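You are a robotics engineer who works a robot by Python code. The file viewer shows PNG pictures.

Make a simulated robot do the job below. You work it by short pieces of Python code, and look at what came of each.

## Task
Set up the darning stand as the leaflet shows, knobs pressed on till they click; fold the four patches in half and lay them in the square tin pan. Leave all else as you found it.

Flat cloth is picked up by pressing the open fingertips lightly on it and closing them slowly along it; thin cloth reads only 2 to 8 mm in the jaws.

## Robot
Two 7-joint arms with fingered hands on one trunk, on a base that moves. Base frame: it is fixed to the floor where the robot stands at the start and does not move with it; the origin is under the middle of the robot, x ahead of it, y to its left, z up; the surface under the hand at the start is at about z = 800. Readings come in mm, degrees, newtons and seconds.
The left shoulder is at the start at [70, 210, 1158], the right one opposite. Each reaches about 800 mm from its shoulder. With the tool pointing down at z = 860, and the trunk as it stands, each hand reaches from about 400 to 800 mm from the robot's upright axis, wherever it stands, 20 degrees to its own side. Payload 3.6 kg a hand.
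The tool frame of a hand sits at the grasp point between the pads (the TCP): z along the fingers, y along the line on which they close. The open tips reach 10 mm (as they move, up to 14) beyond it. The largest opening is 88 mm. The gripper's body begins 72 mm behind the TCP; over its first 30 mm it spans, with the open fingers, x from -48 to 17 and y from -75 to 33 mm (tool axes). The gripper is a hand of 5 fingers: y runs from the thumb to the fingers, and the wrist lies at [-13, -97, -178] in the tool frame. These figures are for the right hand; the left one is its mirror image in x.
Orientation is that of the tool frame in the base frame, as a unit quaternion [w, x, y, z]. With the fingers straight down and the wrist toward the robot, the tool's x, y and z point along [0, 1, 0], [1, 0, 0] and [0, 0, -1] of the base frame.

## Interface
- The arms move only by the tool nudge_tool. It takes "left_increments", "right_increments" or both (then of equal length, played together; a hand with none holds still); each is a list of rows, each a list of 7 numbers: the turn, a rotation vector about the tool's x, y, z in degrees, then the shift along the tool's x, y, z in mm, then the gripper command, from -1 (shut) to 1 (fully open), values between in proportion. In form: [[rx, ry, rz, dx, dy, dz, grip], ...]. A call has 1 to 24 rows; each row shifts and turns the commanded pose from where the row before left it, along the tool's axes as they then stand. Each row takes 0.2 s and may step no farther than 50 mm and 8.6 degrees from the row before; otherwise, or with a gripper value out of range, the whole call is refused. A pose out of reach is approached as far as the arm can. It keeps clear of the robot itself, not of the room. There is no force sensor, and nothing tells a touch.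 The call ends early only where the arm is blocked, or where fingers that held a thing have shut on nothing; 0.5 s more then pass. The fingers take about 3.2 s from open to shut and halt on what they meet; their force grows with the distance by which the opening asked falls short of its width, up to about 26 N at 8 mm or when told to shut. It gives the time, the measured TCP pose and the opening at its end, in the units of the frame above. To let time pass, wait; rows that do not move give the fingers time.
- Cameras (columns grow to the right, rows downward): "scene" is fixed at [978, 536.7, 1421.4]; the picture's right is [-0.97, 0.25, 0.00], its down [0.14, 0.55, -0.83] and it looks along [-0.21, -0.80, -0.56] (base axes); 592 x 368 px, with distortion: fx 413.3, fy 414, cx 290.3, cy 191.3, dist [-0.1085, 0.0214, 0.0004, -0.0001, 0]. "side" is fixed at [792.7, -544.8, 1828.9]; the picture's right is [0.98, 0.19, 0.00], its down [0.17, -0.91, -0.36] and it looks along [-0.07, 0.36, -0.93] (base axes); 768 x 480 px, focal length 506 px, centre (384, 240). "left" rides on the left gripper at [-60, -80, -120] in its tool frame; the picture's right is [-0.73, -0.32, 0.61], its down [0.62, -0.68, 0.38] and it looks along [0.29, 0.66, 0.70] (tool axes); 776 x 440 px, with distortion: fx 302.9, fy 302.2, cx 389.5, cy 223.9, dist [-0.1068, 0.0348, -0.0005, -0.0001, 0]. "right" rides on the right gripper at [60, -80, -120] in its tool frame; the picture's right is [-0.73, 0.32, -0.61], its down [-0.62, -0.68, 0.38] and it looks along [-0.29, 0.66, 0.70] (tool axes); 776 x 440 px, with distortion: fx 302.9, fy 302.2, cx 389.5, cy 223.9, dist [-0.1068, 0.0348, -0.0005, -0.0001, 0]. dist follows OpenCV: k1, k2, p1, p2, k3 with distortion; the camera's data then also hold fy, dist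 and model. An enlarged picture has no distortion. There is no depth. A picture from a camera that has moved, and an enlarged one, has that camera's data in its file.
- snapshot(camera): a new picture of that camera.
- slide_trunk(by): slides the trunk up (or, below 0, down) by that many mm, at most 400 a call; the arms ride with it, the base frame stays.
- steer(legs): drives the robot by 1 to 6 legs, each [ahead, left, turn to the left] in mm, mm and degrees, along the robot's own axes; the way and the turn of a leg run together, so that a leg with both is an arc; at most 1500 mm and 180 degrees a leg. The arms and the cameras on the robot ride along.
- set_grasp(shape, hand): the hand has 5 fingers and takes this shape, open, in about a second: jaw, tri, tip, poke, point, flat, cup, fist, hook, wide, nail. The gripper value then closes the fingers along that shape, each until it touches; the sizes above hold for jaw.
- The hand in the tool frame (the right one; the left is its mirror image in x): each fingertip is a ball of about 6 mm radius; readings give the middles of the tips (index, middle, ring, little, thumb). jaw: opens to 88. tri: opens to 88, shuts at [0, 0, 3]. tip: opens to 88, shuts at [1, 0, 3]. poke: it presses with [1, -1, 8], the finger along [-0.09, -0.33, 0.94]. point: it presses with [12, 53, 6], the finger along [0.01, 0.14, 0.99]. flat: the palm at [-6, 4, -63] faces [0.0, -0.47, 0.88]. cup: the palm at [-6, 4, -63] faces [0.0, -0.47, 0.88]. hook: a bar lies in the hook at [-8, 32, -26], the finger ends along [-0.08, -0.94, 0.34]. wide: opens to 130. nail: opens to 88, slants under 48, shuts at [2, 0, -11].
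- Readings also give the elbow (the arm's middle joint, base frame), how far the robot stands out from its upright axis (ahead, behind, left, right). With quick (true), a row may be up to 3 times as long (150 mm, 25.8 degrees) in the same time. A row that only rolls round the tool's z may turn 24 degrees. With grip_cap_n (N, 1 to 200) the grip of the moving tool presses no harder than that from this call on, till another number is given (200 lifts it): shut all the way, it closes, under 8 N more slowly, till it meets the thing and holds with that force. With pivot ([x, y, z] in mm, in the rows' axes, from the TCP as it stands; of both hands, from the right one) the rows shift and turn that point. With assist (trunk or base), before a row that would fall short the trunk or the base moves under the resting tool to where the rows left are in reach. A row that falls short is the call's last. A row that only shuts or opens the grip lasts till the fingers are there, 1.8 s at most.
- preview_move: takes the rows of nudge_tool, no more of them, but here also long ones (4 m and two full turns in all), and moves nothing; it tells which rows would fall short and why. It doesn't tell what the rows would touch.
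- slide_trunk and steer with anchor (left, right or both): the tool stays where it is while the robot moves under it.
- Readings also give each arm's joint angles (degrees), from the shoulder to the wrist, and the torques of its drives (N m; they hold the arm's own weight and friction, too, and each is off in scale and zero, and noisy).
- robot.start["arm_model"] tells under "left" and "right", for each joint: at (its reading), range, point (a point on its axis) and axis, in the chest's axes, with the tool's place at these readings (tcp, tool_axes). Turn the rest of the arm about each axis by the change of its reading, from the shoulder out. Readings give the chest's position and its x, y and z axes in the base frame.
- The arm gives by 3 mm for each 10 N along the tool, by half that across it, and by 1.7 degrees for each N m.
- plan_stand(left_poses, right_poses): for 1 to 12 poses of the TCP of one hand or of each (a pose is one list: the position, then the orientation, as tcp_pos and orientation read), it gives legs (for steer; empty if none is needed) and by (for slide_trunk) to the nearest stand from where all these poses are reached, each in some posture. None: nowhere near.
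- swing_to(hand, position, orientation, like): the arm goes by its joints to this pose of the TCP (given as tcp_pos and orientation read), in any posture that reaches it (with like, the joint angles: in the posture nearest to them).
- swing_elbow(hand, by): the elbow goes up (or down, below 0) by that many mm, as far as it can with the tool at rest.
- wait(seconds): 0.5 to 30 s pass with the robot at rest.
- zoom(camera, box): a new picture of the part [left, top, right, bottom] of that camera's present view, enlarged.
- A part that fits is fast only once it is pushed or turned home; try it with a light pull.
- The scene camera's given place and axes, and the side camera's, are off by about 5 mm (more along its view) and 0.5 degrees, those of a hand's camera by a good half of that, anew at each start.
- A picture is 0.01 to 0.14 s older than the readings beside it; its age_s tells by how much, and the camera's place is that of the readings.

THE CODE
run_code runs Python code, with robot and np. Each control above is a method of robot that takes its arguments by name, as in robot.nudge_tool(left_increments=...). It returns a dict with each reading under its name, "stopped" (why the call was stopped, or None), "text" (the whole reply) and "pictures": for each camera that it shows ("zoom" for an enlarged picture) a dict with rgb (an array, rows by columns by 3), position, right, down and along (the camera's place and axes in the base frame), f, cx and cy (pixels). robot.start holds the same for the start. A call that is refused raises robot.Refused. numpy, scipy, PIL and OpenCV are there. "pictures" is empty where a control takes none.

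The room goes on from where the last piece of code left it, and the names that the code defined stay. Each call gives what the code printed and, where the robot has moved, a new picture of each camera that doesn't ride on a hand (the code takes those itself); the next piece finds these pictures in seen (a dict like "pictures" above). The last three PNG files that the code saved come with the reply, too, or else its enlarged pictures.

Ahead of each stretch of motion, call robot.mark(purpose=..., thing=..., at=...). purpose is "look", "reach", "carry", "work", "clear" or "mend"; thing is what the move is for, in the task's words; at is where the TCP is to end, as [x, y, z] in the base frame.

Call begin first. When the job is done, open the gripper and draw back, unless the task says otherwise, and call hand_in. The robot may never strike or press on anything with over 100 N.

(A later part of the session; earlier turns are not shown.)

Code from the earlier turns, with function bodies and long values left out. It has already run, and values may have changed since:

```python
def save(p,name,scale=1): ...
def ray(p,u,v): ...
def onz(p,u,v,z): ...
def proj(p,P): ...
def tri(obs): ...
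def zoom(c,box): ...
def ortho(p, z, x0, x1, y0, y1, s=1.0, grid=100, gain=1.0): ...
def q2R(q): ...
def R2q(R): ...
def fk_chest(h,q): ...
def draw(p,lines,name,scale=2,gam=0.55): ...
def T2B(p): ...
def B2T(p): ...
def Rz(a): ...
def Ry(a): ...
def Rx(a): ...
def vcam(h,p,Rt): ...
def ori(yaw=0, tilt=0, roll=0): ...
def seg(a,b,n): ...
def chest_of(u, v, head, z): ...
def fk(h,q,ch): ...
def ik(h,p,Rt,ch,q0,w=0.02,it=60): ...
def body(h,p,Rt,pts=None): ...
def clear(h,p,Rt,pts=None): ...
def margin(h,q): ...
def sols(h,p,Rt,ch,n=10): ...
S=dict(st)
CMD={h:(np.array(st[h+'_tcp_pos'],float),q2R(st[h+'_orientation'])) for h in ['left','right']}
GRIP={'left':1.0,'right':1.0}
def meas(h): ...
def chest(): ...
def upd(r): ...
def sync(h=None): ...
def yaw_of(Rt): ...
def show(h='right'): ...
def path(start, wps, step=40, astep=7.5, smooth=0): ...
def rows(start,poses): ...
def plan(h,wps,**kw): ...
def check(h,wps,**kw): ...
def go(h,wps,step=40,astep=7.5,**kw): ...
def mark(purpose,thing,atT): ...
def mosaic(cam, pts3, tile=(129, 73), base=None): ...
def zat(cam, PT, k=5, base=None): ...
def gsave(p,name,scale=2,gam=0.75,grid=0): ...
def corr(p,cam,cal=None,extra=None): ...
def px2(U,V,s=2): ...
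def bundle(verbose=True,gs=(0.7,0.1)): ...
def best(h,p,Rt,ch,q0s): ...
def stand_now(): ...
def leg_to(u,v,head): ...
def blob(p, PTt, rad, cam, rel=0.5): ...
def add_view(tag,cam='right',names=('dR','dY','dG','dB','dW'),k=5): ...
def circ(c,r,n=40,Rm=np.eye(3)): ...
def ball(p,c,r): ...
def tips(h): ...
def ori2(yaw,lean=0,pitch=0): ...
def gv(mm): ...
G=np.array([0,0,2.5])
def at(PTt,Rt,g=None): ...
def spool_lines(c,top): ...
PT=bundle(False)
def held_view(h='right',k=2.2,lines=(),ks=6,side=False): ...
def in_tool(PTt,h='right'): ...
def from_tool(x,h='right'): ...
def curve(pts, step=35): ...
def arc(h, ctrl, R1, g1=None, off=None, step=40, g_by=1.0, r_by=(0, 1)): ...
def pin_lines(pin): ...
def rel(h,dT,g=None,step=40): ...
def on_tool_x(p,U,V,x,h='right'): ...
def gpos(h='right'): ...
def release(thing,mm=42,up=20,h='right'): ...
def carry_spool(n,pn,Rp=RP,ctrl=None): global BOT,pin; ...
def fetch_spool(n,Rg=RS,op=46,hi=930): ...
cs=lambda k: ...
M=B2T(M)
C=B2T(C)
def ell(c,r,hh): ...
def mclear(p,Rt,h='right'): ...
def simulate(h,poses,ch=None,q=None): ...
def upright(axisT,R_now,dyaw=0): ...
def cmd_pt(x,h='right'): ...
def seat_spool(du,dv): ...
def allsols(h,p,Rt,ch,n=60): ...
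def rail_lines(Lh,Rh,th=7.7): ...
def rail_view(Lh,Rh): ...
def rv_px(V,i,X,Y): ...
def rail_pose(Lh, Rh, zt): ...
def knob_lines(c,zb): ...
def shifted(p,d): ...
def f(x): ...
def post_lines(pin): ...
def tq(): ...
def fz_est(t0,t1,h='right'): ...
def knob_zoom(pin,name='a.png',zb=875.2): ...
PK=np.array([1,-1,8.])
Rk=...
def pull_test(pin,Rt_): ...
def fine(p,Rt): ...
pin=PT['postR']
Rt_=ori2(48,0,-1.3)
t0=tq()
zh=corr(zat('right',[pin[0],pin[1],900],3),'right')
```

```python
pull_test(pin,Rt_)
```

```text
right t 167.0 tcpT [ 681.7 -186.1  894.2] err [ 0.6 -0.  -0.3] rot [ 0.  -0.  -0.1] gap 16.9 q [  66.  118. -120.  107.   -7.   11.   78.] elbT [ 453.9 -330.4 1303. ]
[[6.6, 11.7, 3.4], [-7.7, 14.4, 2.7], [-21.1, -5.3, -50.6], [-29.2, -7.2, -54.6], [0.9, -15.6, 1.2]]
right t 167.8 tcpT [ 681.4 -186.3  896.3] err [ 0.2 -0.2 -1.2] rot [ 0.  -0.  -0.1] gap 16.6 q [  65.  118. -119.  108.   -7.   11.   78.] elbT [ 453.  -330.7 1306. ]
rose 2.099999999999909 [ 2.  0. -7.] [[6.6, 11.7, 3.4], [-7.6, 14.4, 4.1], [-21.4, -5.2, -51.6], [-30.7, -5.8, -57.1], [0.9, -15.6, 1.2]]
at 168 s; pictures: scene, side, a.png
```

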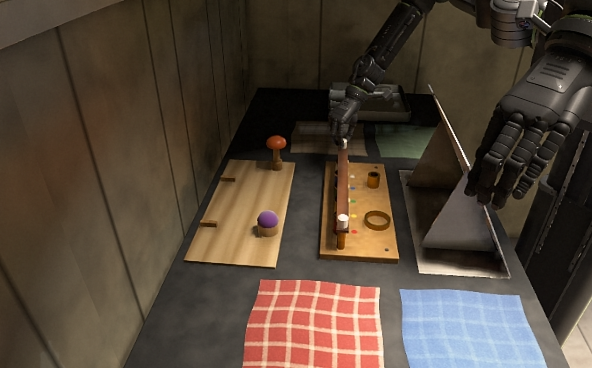

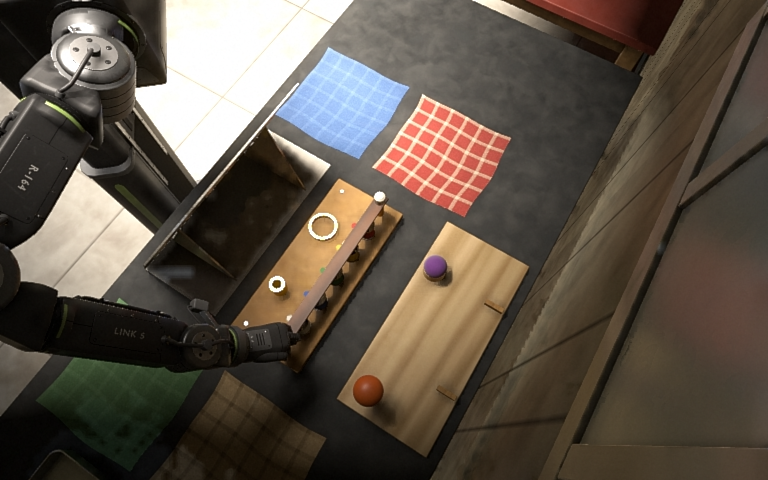

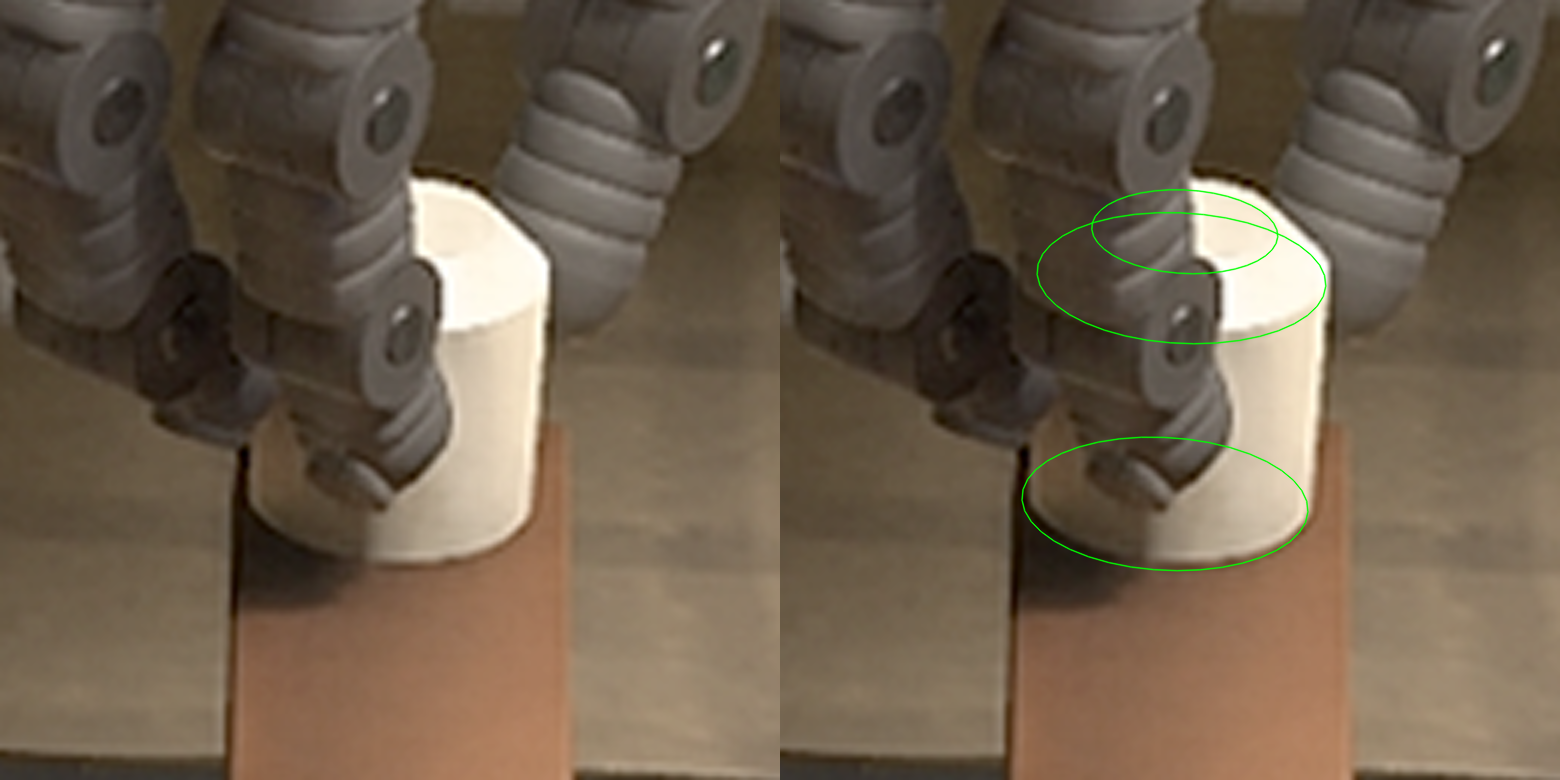

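```python
print(PT['sock'],PT['ring'],M,C)
so=PT['sock'];ri=PT['ring']
z1=corr(zat('scene',[597,-90,840],6),'scene');draw(z1,[circ(T2B(so),10.3),circ(T2B(so),16.3),circ(T2B(ri),24.7),circ(T2B(ri),30.5)],'a.png')
z2=corr(zat('scene',[866,-172,850],6),'scene');draw(z2,[circ(T2B([M[0],M[1],z]),9) for z in (835,860)]+[circ(T2B([M[0],M[1],889]),28)],'b.png')
z3=corr(zat('side',[849,111,830],6),'side');draw(z3,[circ(T2B([C[0],C[1],z]),23) for z in (805.7,830)],'c.png')
```

```text
[596.6 -90.2 849.7] [597.5  69.6 827.1] [ 865.7 -172.3  889.1] [849.1 111.2 838.7]
at 168 s; pictures: a.png, b.png, c.png
```

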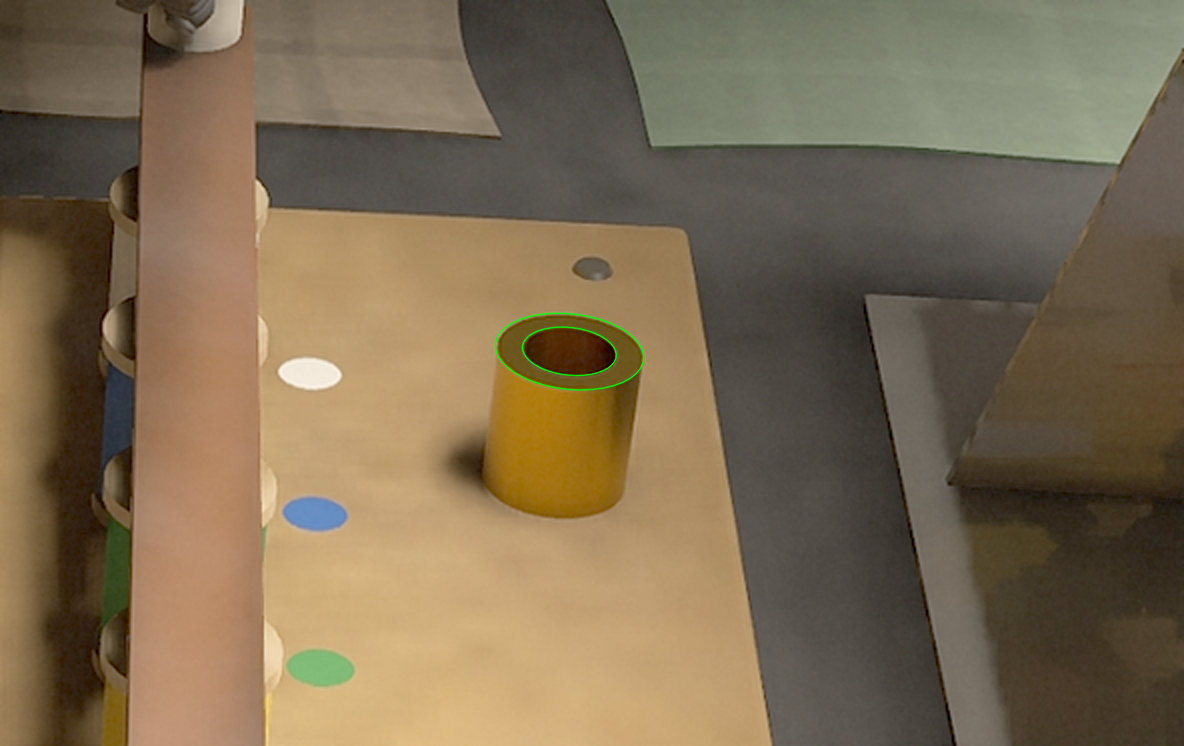

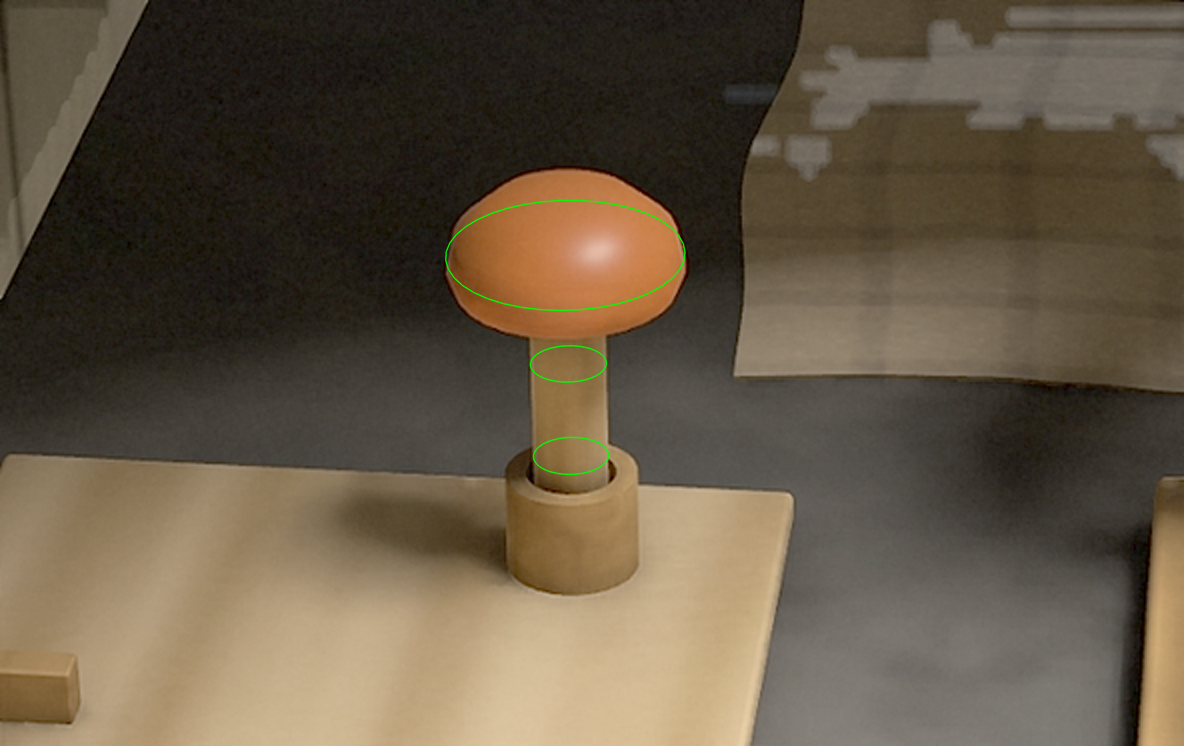

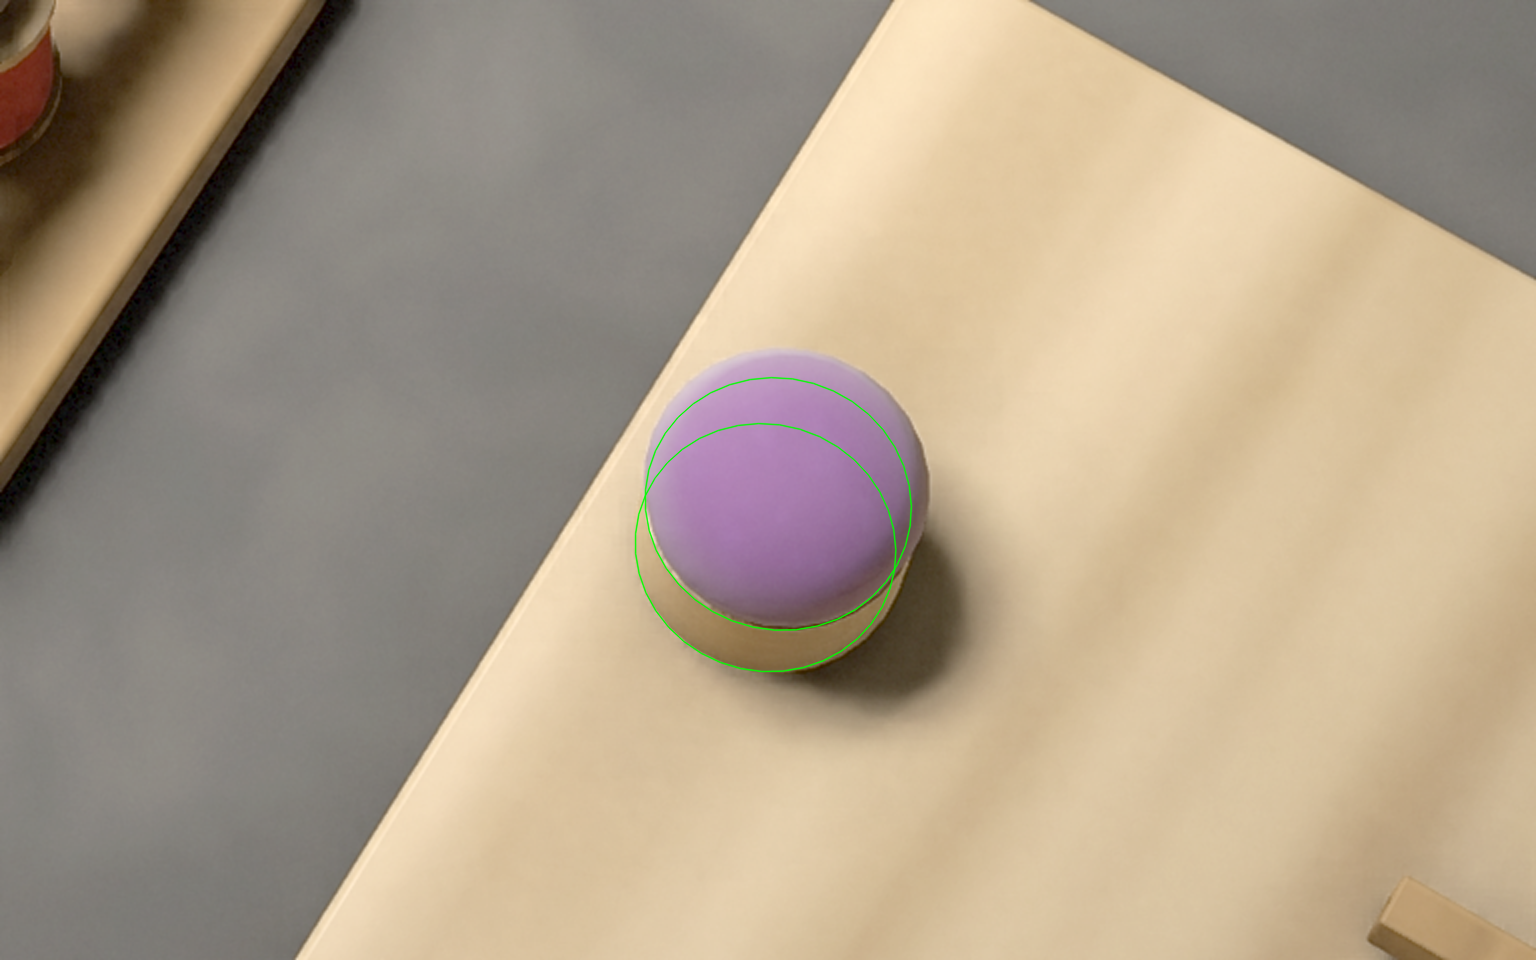

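```python
MUSH_ON=False
mark('clear','knob',[pin[0],pin[1],920])
go('right',[rel('right',[0,0,-1],gv(34))])
RM=ori2(70,0,-1.3);a=gpos()
w=arc('right',[[a[0],a[1],955],[a[0]+20,a[1],960],[M[0]-10,M[1],960],[M[0],M[1],950],[M[0],M[1],918]],RM,gv(70),off=G,r_by=(0.15,0.85),step=26,g_by=.8)
w+=[(at([M[0],M[1],900],RM),RM,gv(70),10),(at([M[0],M[1],889.5],RM),RM,gv(68),6)]
print([B2T(x[0]).round().tolist() for x in w]);check('right',w)
mark('reach','darning mushroom',B2T(w[-1][0]));go('right',w+[(w[-1][0],RM,-1)],grip_cap_n=7);print(S['right_fingertips'])
def mush_lines(c,zb):
    return [circ(T2B([c[0],c[1],zb+z]),9) for z in (0,30,55)]+[circ(T2B([c[0],c[1],zb+82]),28)]
zh,zs=held_view(k=1.8,lines=mush_lines(M,805.7))
```

```text
right t 169.3 tcpT [ 681.6 -186.4  896.6] err [ 0.5 -0.3  0.1] rot [ 0.  -0.  -0.1] gap 33.1 q [  65.  118. -119.  107.   -7.   11.   78.] elbT [ 453.9 -330.4 1305. ]
[[682.0, -186.0, 908.0], [685.0, -186.0, 924.0], [696.0, -185.0, 939.0], [716.0, -184.0, 949.0], [740.0, -182.0, 954.0], [765.0, -180.0, 956.0], [790.0, -178.0, 957.0], [814.0, -176.0, 955.0], [836.0, -174.0, 951.0], [855.0, -173.0, 944.0], [864.0, -172.0, 932.0], [866.0, -172.0, 920.0], [866.0, -172.0, 902.0], [866.0, -172.0, 892.0]]
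16 rows {'clear': 82, 'margin': 25, 'err': np.float64(0.0), 'q': array([ 40.,  80., -79.,  44., -19.,  56.,  81.]), 'elbow': array([ 591., -231., 1210.])}
every row is in reach
right t 175.3 tcpT [ 865.8 -173.2  892.1] err [ 0.2 -0.9  0.1] rot [ 0.2  0.1 -0.1] gap 50.8 q [ 42.  82. -82.  46. -17.  55.  80.] elbT [ 590.1 -232.6 1215. ]
[[7.4, 27.6, 3.3], [-7.3, 28.8, 3.0], [-21.7, -6.0, -51.4], [-29.8, -6.5, -56.7], [0.2, -34.5, 2.1]]
at 175 s; pictures: scene, side, b.png, a.png
```

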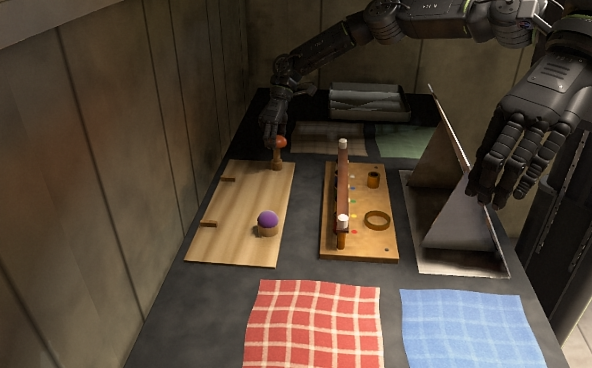

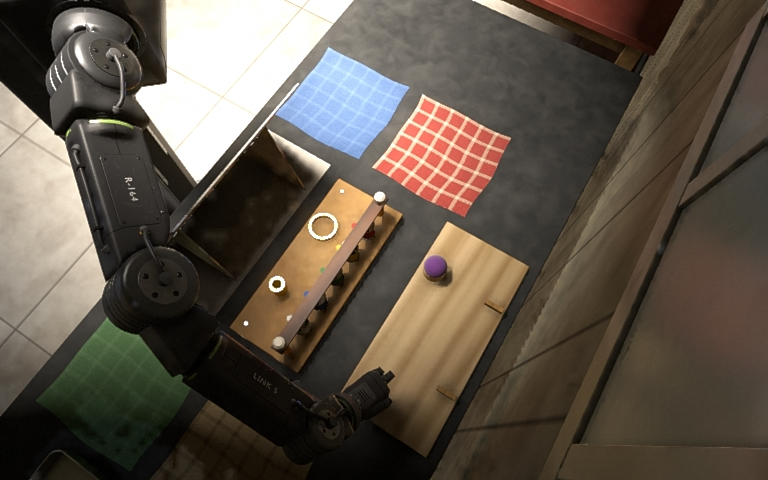

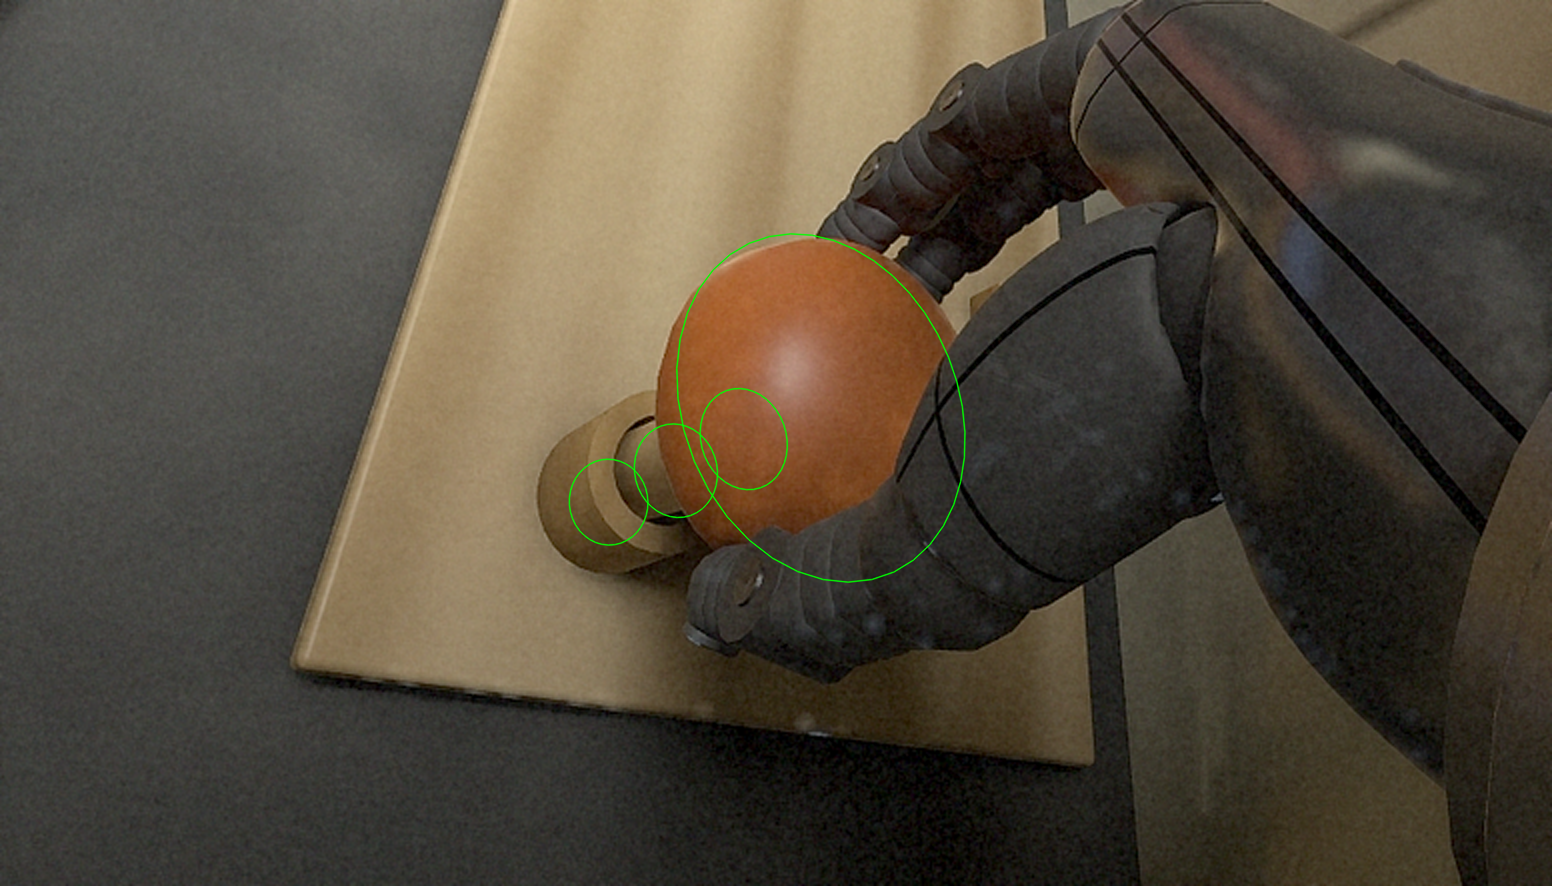

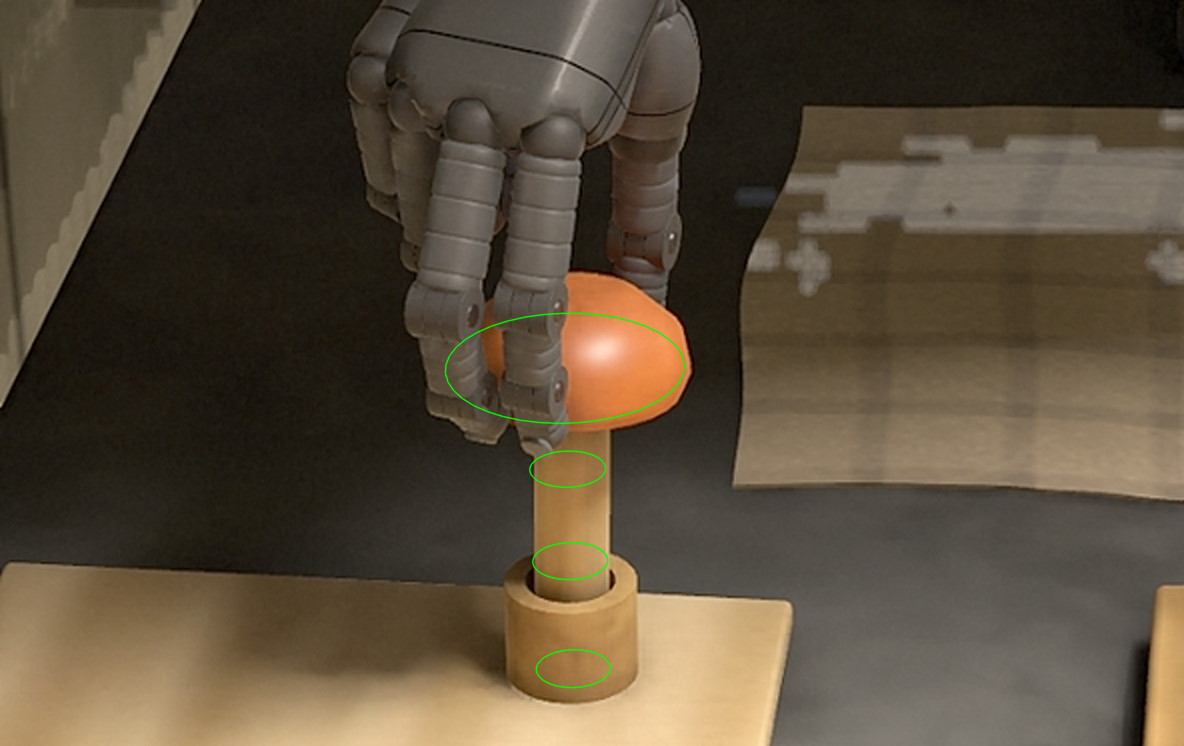

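```python
BOT=in_tool([M[0]+.3,M[1]+.5,805.7]);print(BOT)
Rp=upright([-1.5,-3.0,82],CMD['right'][1],22)
p0,R0_=CMD['right']
w=[rel('right',[0,0,12],step=6),rel('right',[0,0,30],step=10)]
CMD['right']=(w[-1][0],R0_)
w+=arc('right',[[M[0],M[1],915],[780,-130,925],[so[0]+20,so[1]-5,935],[so[0],so[1],915],[so[0],so[1],so[2]+5]],Rp,off=BOT,r_by=(0.1,0.85),step=34)
CMD['right']=(p0,R0_)
print([B2T(x[0]+x[1]@BOT).round().tolist() for x in w]);check('right',w)
```

```text
[ 0.1 -0.7 86.4]
[[866.0, -171.0, 818.0], [866.0, -171.0, 836.0], [865.0, -171.0, 850.0], [858.0, -168.0, 868.0], [843.0, -162.0, 885.0], [821.0, -154.0, 899.0], [794.0, -145.0, 908.0], [764.0, -135.0, 915.0], [733.0, -126.0, 919.0], [702.0, -117.0, 920.0], [672.0, -109.0, 919.0], [643.0, -102.0, 914.0], [618.0, -95.0, 905.0], [602.0, -92.0, 888.0], [597.0, -90.0, 869.0], [597.0, -90.0, 855.0]]
18 rows {'clear': 36, 'margin': 17, 'err': np.float64(0.0), 'q': array([ 46., 117., -97., 125., -39.,  25.,  86.]), 'elbow': array([ 479., -313., 1344.])}
every row is in reach
at 175 s; pictures: scene, side
```

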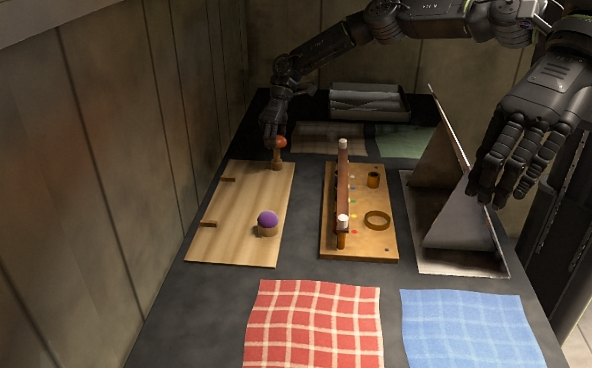

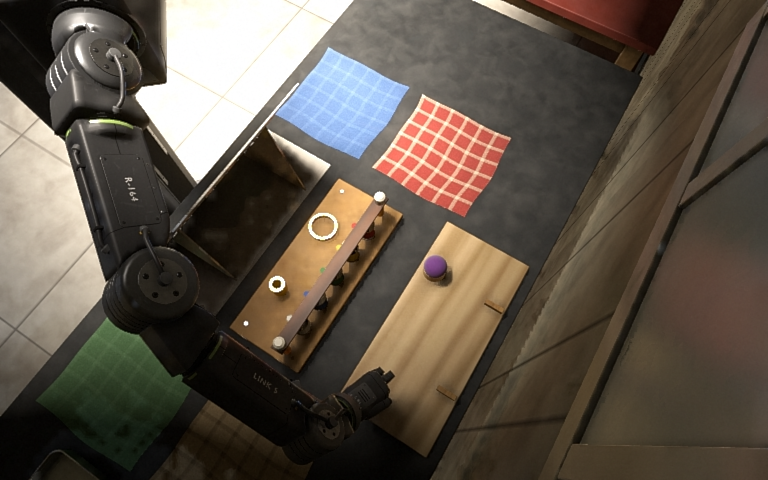

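```python
mark('carry','darning mushroom',B2T(at([so[0],so[1],816],Rp,BOT)));go('right',w);print(S['right_fingertips'])
b=from_tool(BOT);print(b-so)
ls=mush_lines(so,b[2])+[(circ(T2B(so),10.2),(255,0,0))]
zh=corr(zat('right',[so[0],so[1],865],3.5),'right');draw(zh,ls,'b.png')
zs=corr(zat('scene',[so[0],so[1],885],6),'scene');draw(zs,ls,'a.png')
zd=corr(zat('side',[so[0],so[1],885],6),'side');draw(zd,ls,'c.png')
```

```text
right t 179.6 tcpT [597.1 -88.1 940.7] err [ 0.1 -0.2 -0.3] rot [ 0.3  0.1 -0.2] gap 49.7 q [ 46. 118. -97. 125. -39.  25.  86.] elbT [ 475.4 -313.6 1345. ]
[[7.1, 26.7, 3.8], [-7.1, 27.9, 3.0], [-21.1, -3.3, -55.1], [-30.5, -3.6, -58.9], [0.2, -34.5, 2.1]]
[-0.   0.3  4.7]
at 180 s; pictures: scene, side, b.png, a.png, c.png
```

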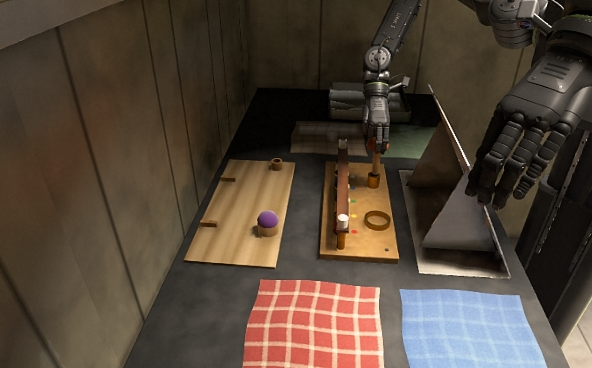

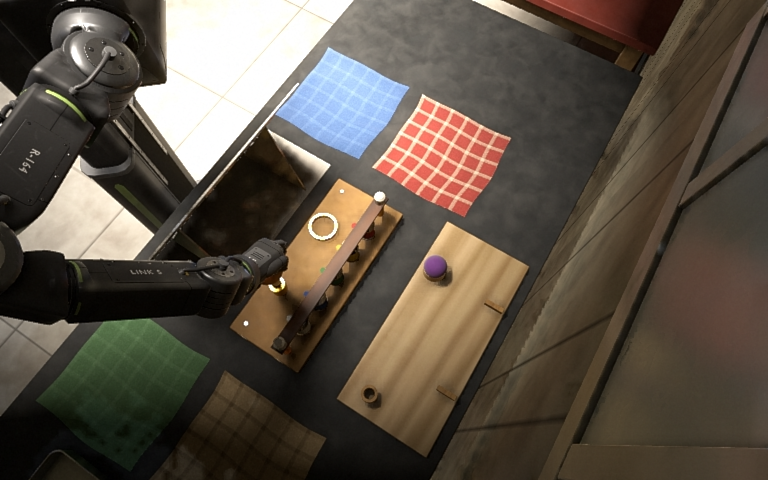

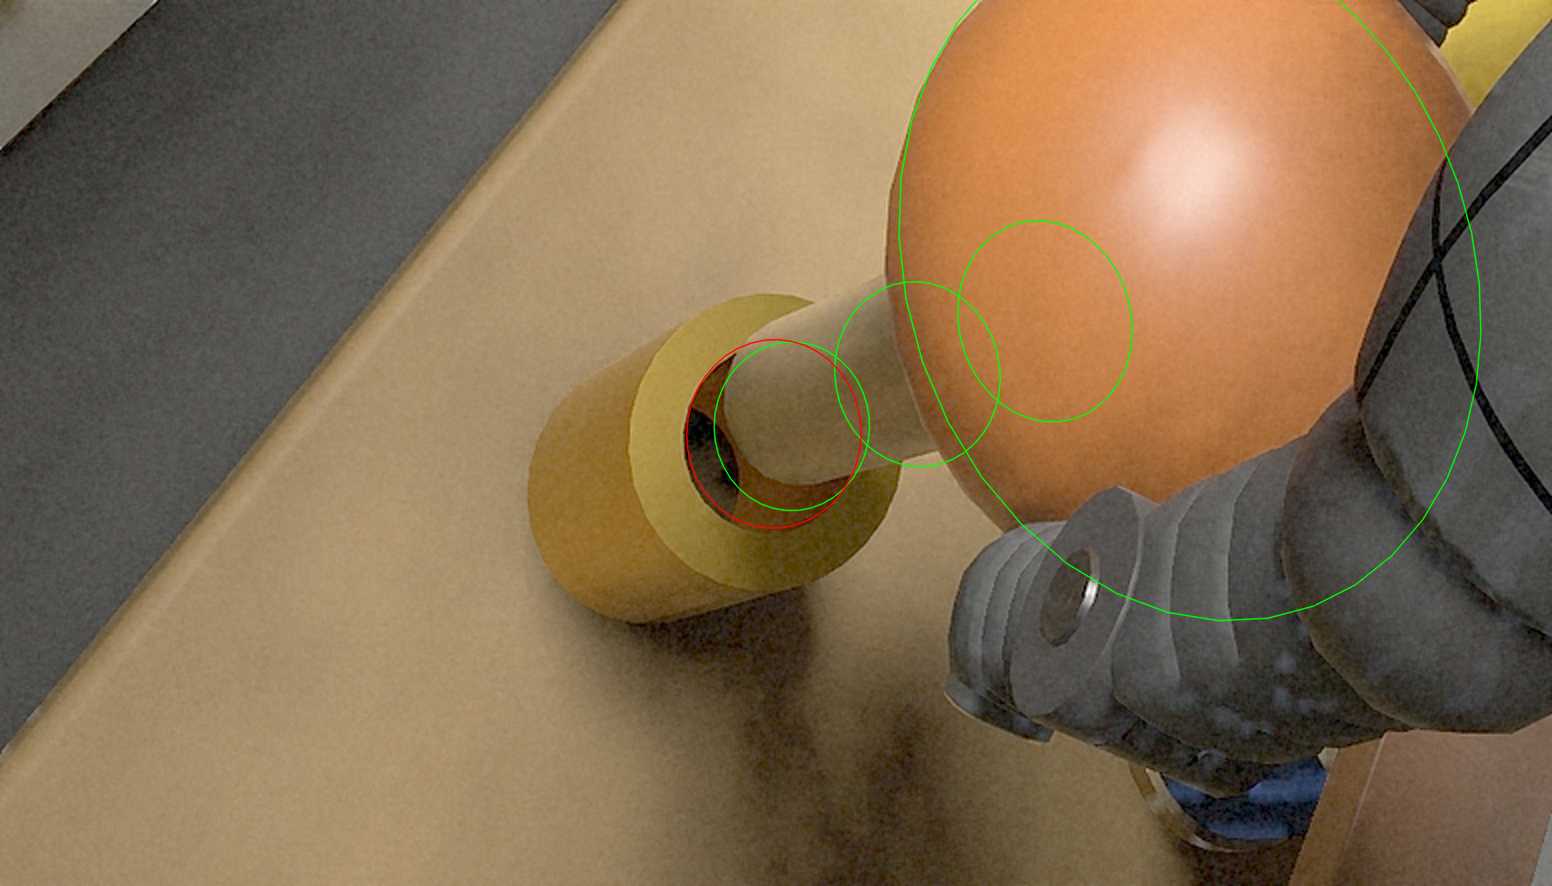

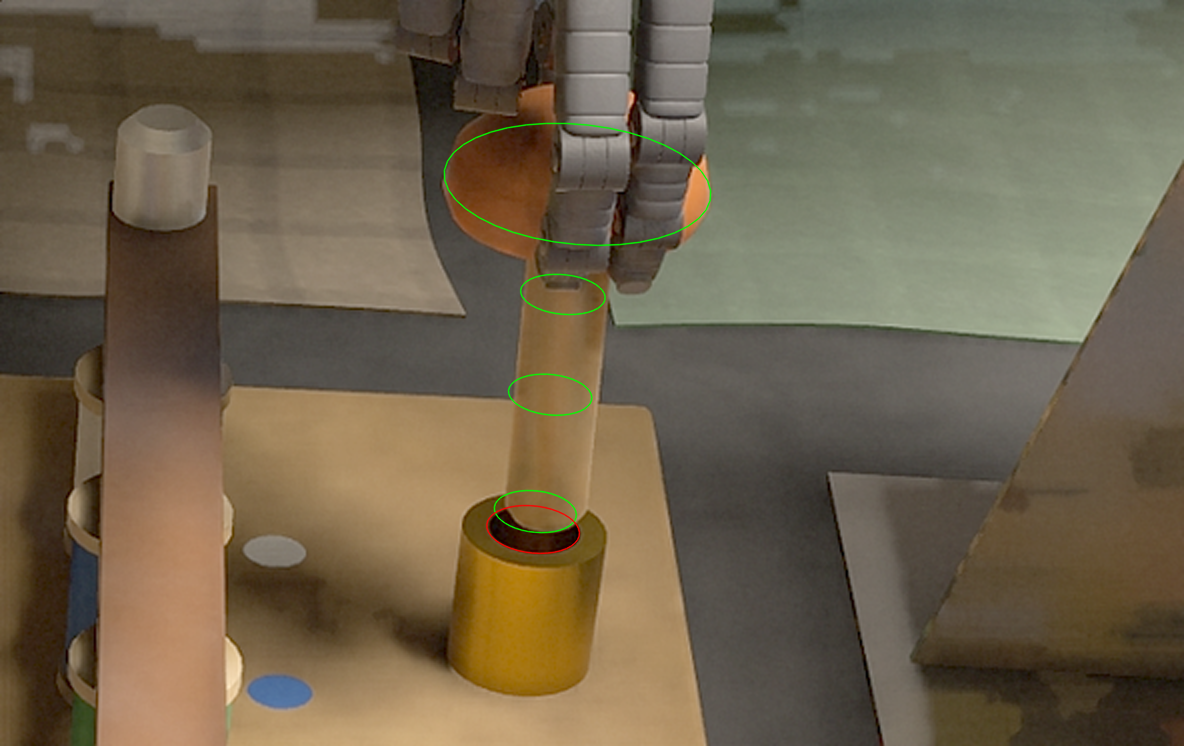

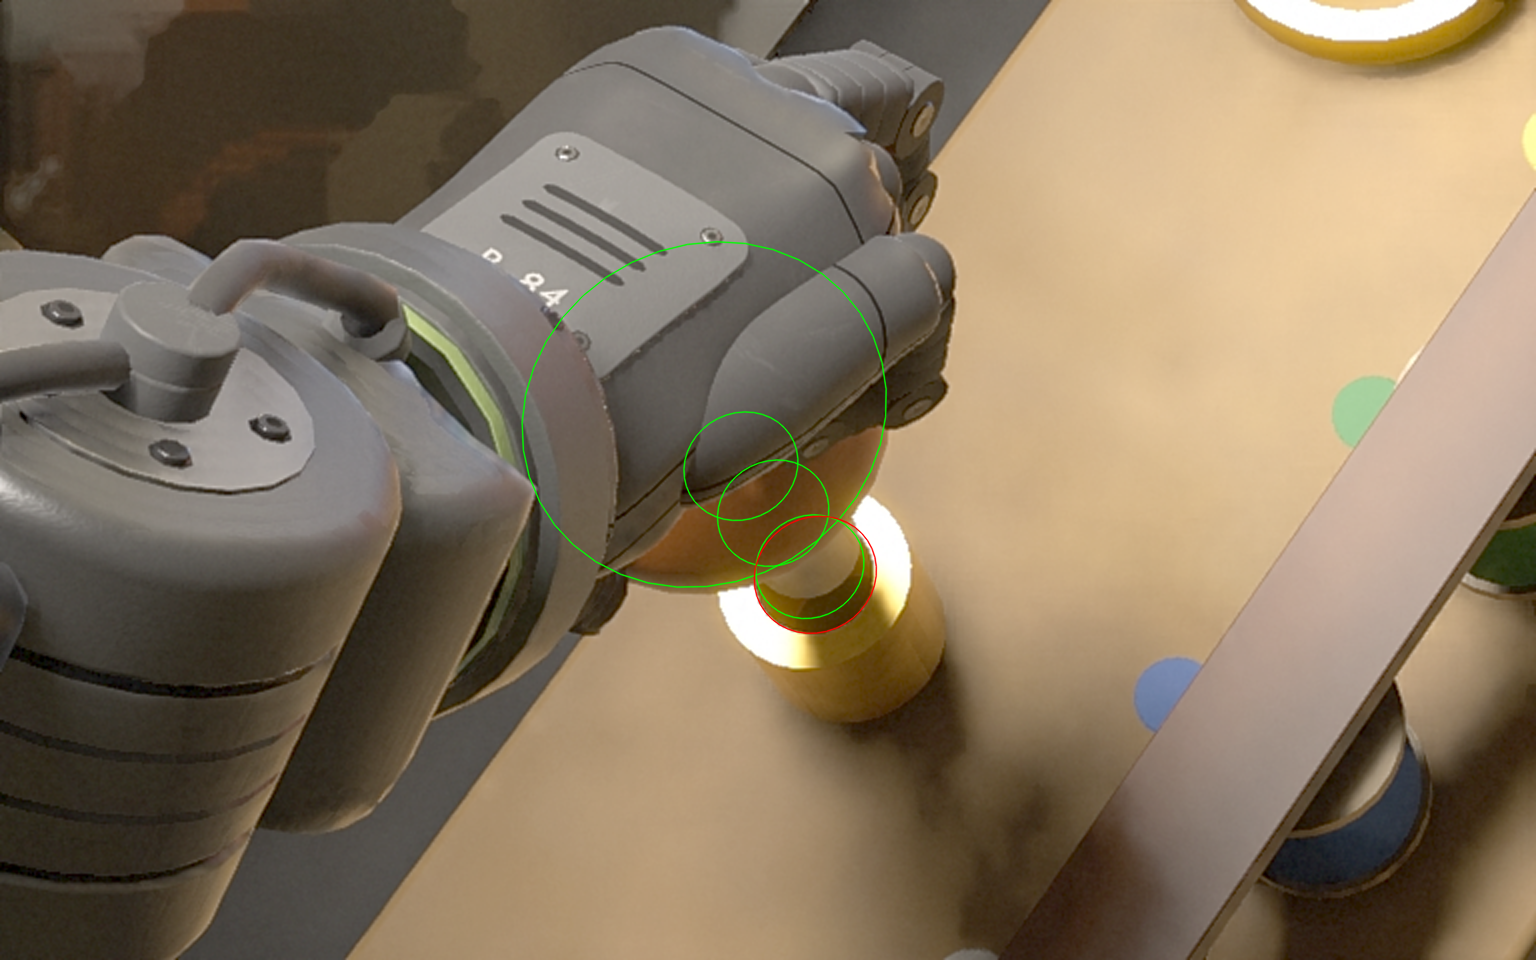

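```python
BOT=in_tool([so[0]-2.6,so[1]+0.3,b[2]]);Rp2=upright([2.6,-0.3,82],CMD['right'][1]);t0=tq()
cp,cR=CMD['right'];BOTc=cR.T@(T2B([so[0]-2.6,so[1]+0.3,b[2]])-cp)
w=[(at([so[0],so[1],z],Rp2,BOTc),Rp2,-1,s) for z,s in [(852.5,3),(842,3.5)]]
go('right',w);print(S['right_fingertips'],fz_est(t0,tq()))
b=from_tool(BOT);ls=mush_lines(so,b[2])
zs=corr(zat('scene',[so[0],so[1],885],6),'scene');draw(zs,ls,'a.png')
```

```text
right t 181.0 tcpT [597.1 -88.6 928.7] err [ 0.2 -0.6 -0.1] rot [ 0.   0.2 -0.3] gap 49.7 q [  47.  116. -100.  125.  -39.   21.   84.] elbT [ 480.4 -312.8 1339. ]
[[8.5, 28.4, 4.0], [-7.1, 27.9, 3.0], [-21.1, -3.3, -55.1], [-30.5, -3.6, -58.9], [0.9, -34.6, 3.3]] [ 0.6 -1.   1.2]
at 181 s; pictures: scene, side, a.png
```

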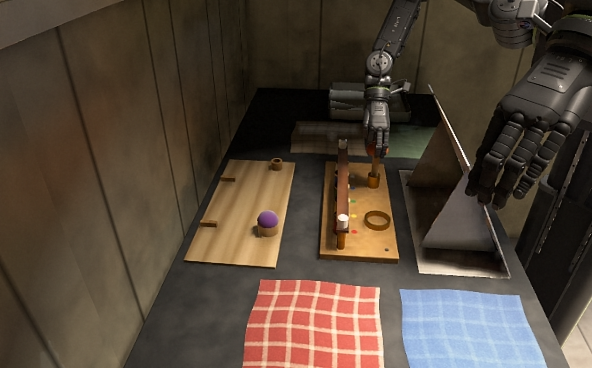

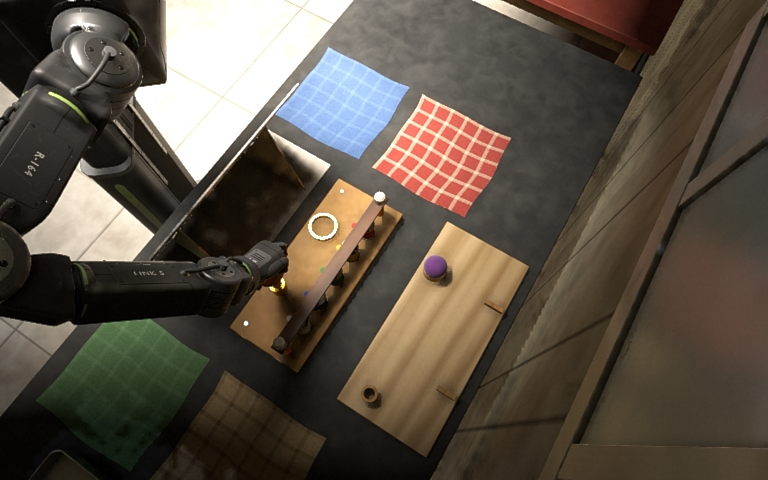

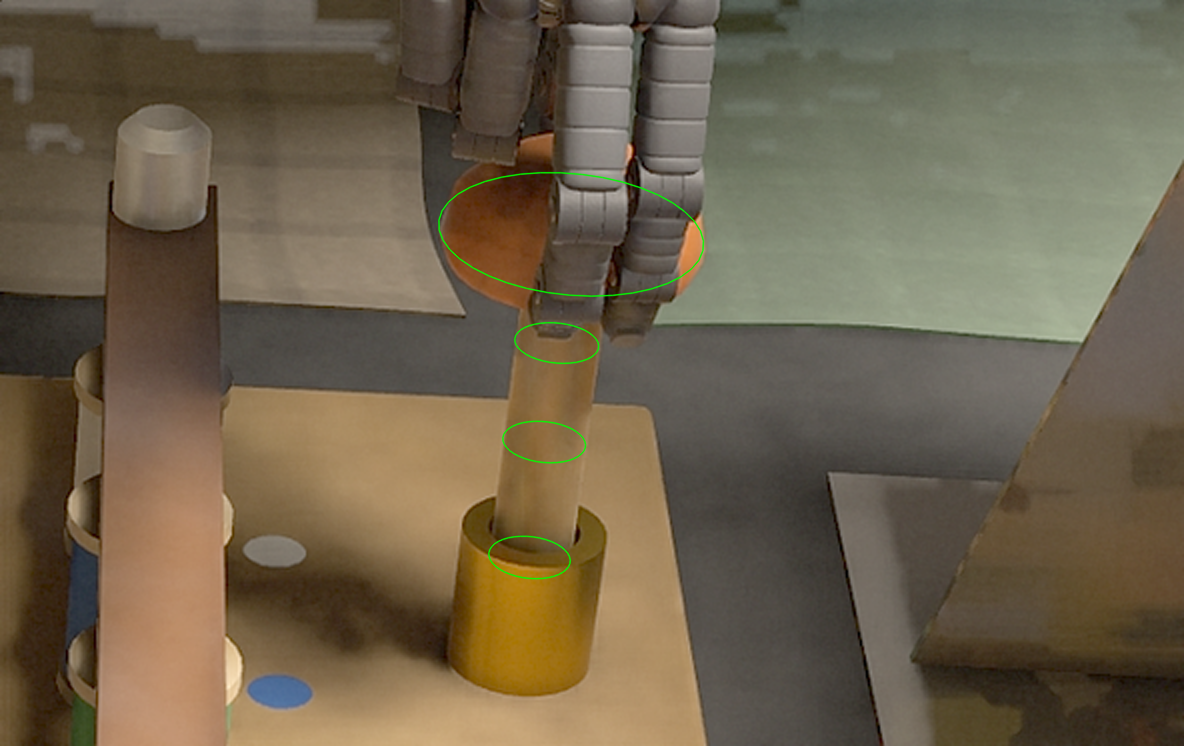

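```python
dz=from_tool(BOT)[2]-816.0
go('right',[rel('right',[0.2,0,-dz+5],step=8),rel('right',[0.2,0,-dz],step=5)]);print(fz_est(t0,tq()))
release('darning mushroom',66)
C=np.array([850,111,838.7]);RC_=ori2(70,0,-1.3);a=gpos()
w=arc('right',[[a[0],a[1],975],[a[0]+20,a[1]+10,975],[C[0]-20,C[1]-10,950],[C[0],C[1],925],[C[0],C[1],868]],RC_,gv(62),off=G,r_by=(0.25,0.9),step=36)
w+=[(at([C[0],C[1],842],RC_),RC_,gv(62),14),(at([C[0],C[1],830],RC_),RC_,gv(60),7)]
print([B2T(x[0]).round().tolist() for x in w]);check('right',w)
zs=corr(zat('scene',[so[0],so[1],870],6),'scene');draw(zs,mush_lines(so,816),'a.png')
```

```text
right t 182.3 tcpT [597.3 -88.1 902.2] err [ 0.3 -0.2 -0.3] rot [ 0.   0.2 -0.3] gap 48.2 q [  50.  112. -106.  122.  -39.   19.   82.] elbT [ 491.7 -311.7 1319. ]
[-0.7 -1.8  3.7]
right t 184.0 tcpT [597.5 -88.2 902.4] err [ 0.4 -0.2 -0.1] rot [ 0.   0.2 -0.2] gap 65.2 q [  50.  112. -106.  122.  -39.   19.   82.] elbT [ 491.7 -311.7 1319. ]
[[598.0, -88.0, 917.0], [602.0, -85.0, 936.0], [616.0, -74.0, 952.0], [637.0, -58.0, 959.0], [660.0, -39.0, 961.0], [685.0, -19.0, 961.0], [711.0, 2.0, 958.0], [737.0, 23.0, 954.0], [763.0, 43.0, 948.0], [787.0, 63.0, 941.0], [810.0, 80.0, 931.0], [829.0, 96.0, 919.0], [843.0, 106.0, 903.0], [849.0, 110.0, 885.0], [850.0, 111.0, 870.0], [850.0, 111.0, 844.0], [850.0, 111.0, 832.0]]
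19 rows {'clear': 36, 'margin': 19, 'err': np.float64(0.0), 'q': array([ 37.,  57., -55.,  62., -79.,  37., 132.]), 'elbow': array([ 609., -143., 1128.])}
every row is in reach
at 184 s; pictures: scene, side, a.png
```

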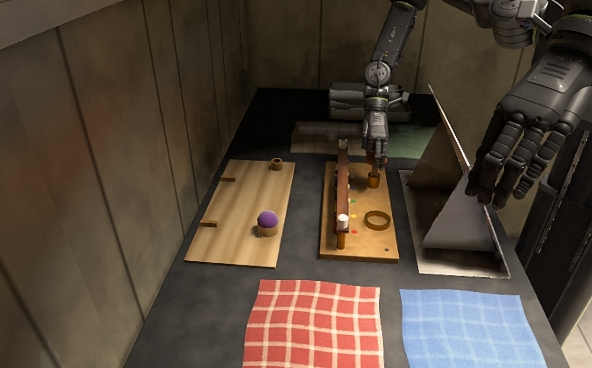

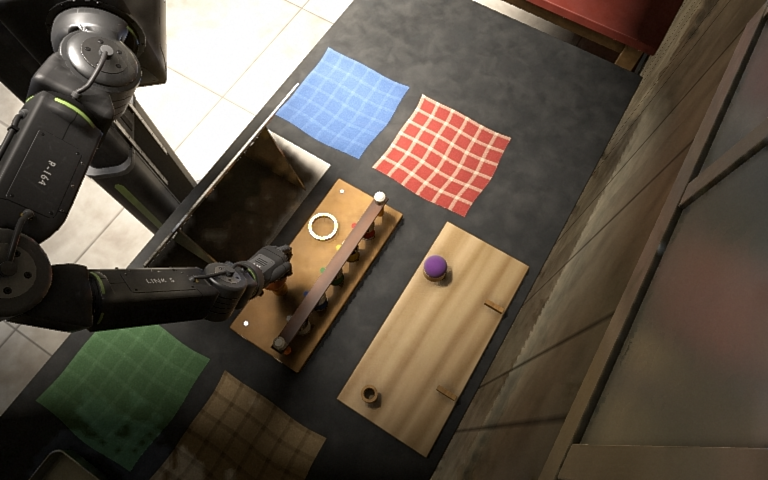

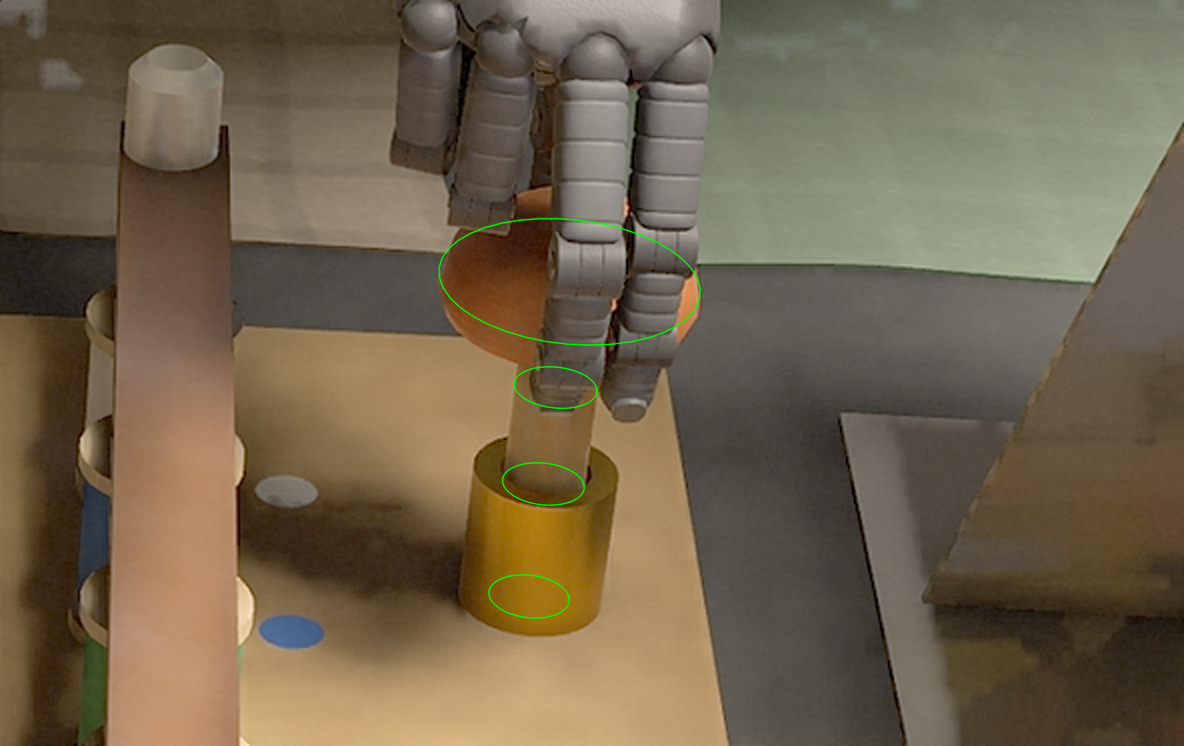

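```python
mark('reach','pincushion',B2T(w[-1][0]));go('right',w+[(w[-1][0],RC_,-1)],grip_cap_n=7);print(S['right_fingertips'])
def cush_lines(c,zb): return [circ(T2B([c[0],c[1],zb+z]),23) for z in (0,24)]
zh,zs=held_view(k=2.2,lines=cush_lines(C,805.7))
```

```text
right t 189.8 tcpT [850.4 110.8 832.7] err [ 0.4 -0.2  0.2] rot [ 0.  -0.  -0.1] gap 42.1 q [ 39.  58. -59.  64. -76.  35. 133.] elbT [ 611.8 -146.3 1135. ]
[[7.0, 27.0, 3.3], [-6.9, 27.0, 2.5], [-20.3, -5.8, -51.2], [-30.6, -6.8, -56.3], [-0.4, -27.9, 3.1]]
at 190 s; pictures: scene, side, b.png, a.png
```

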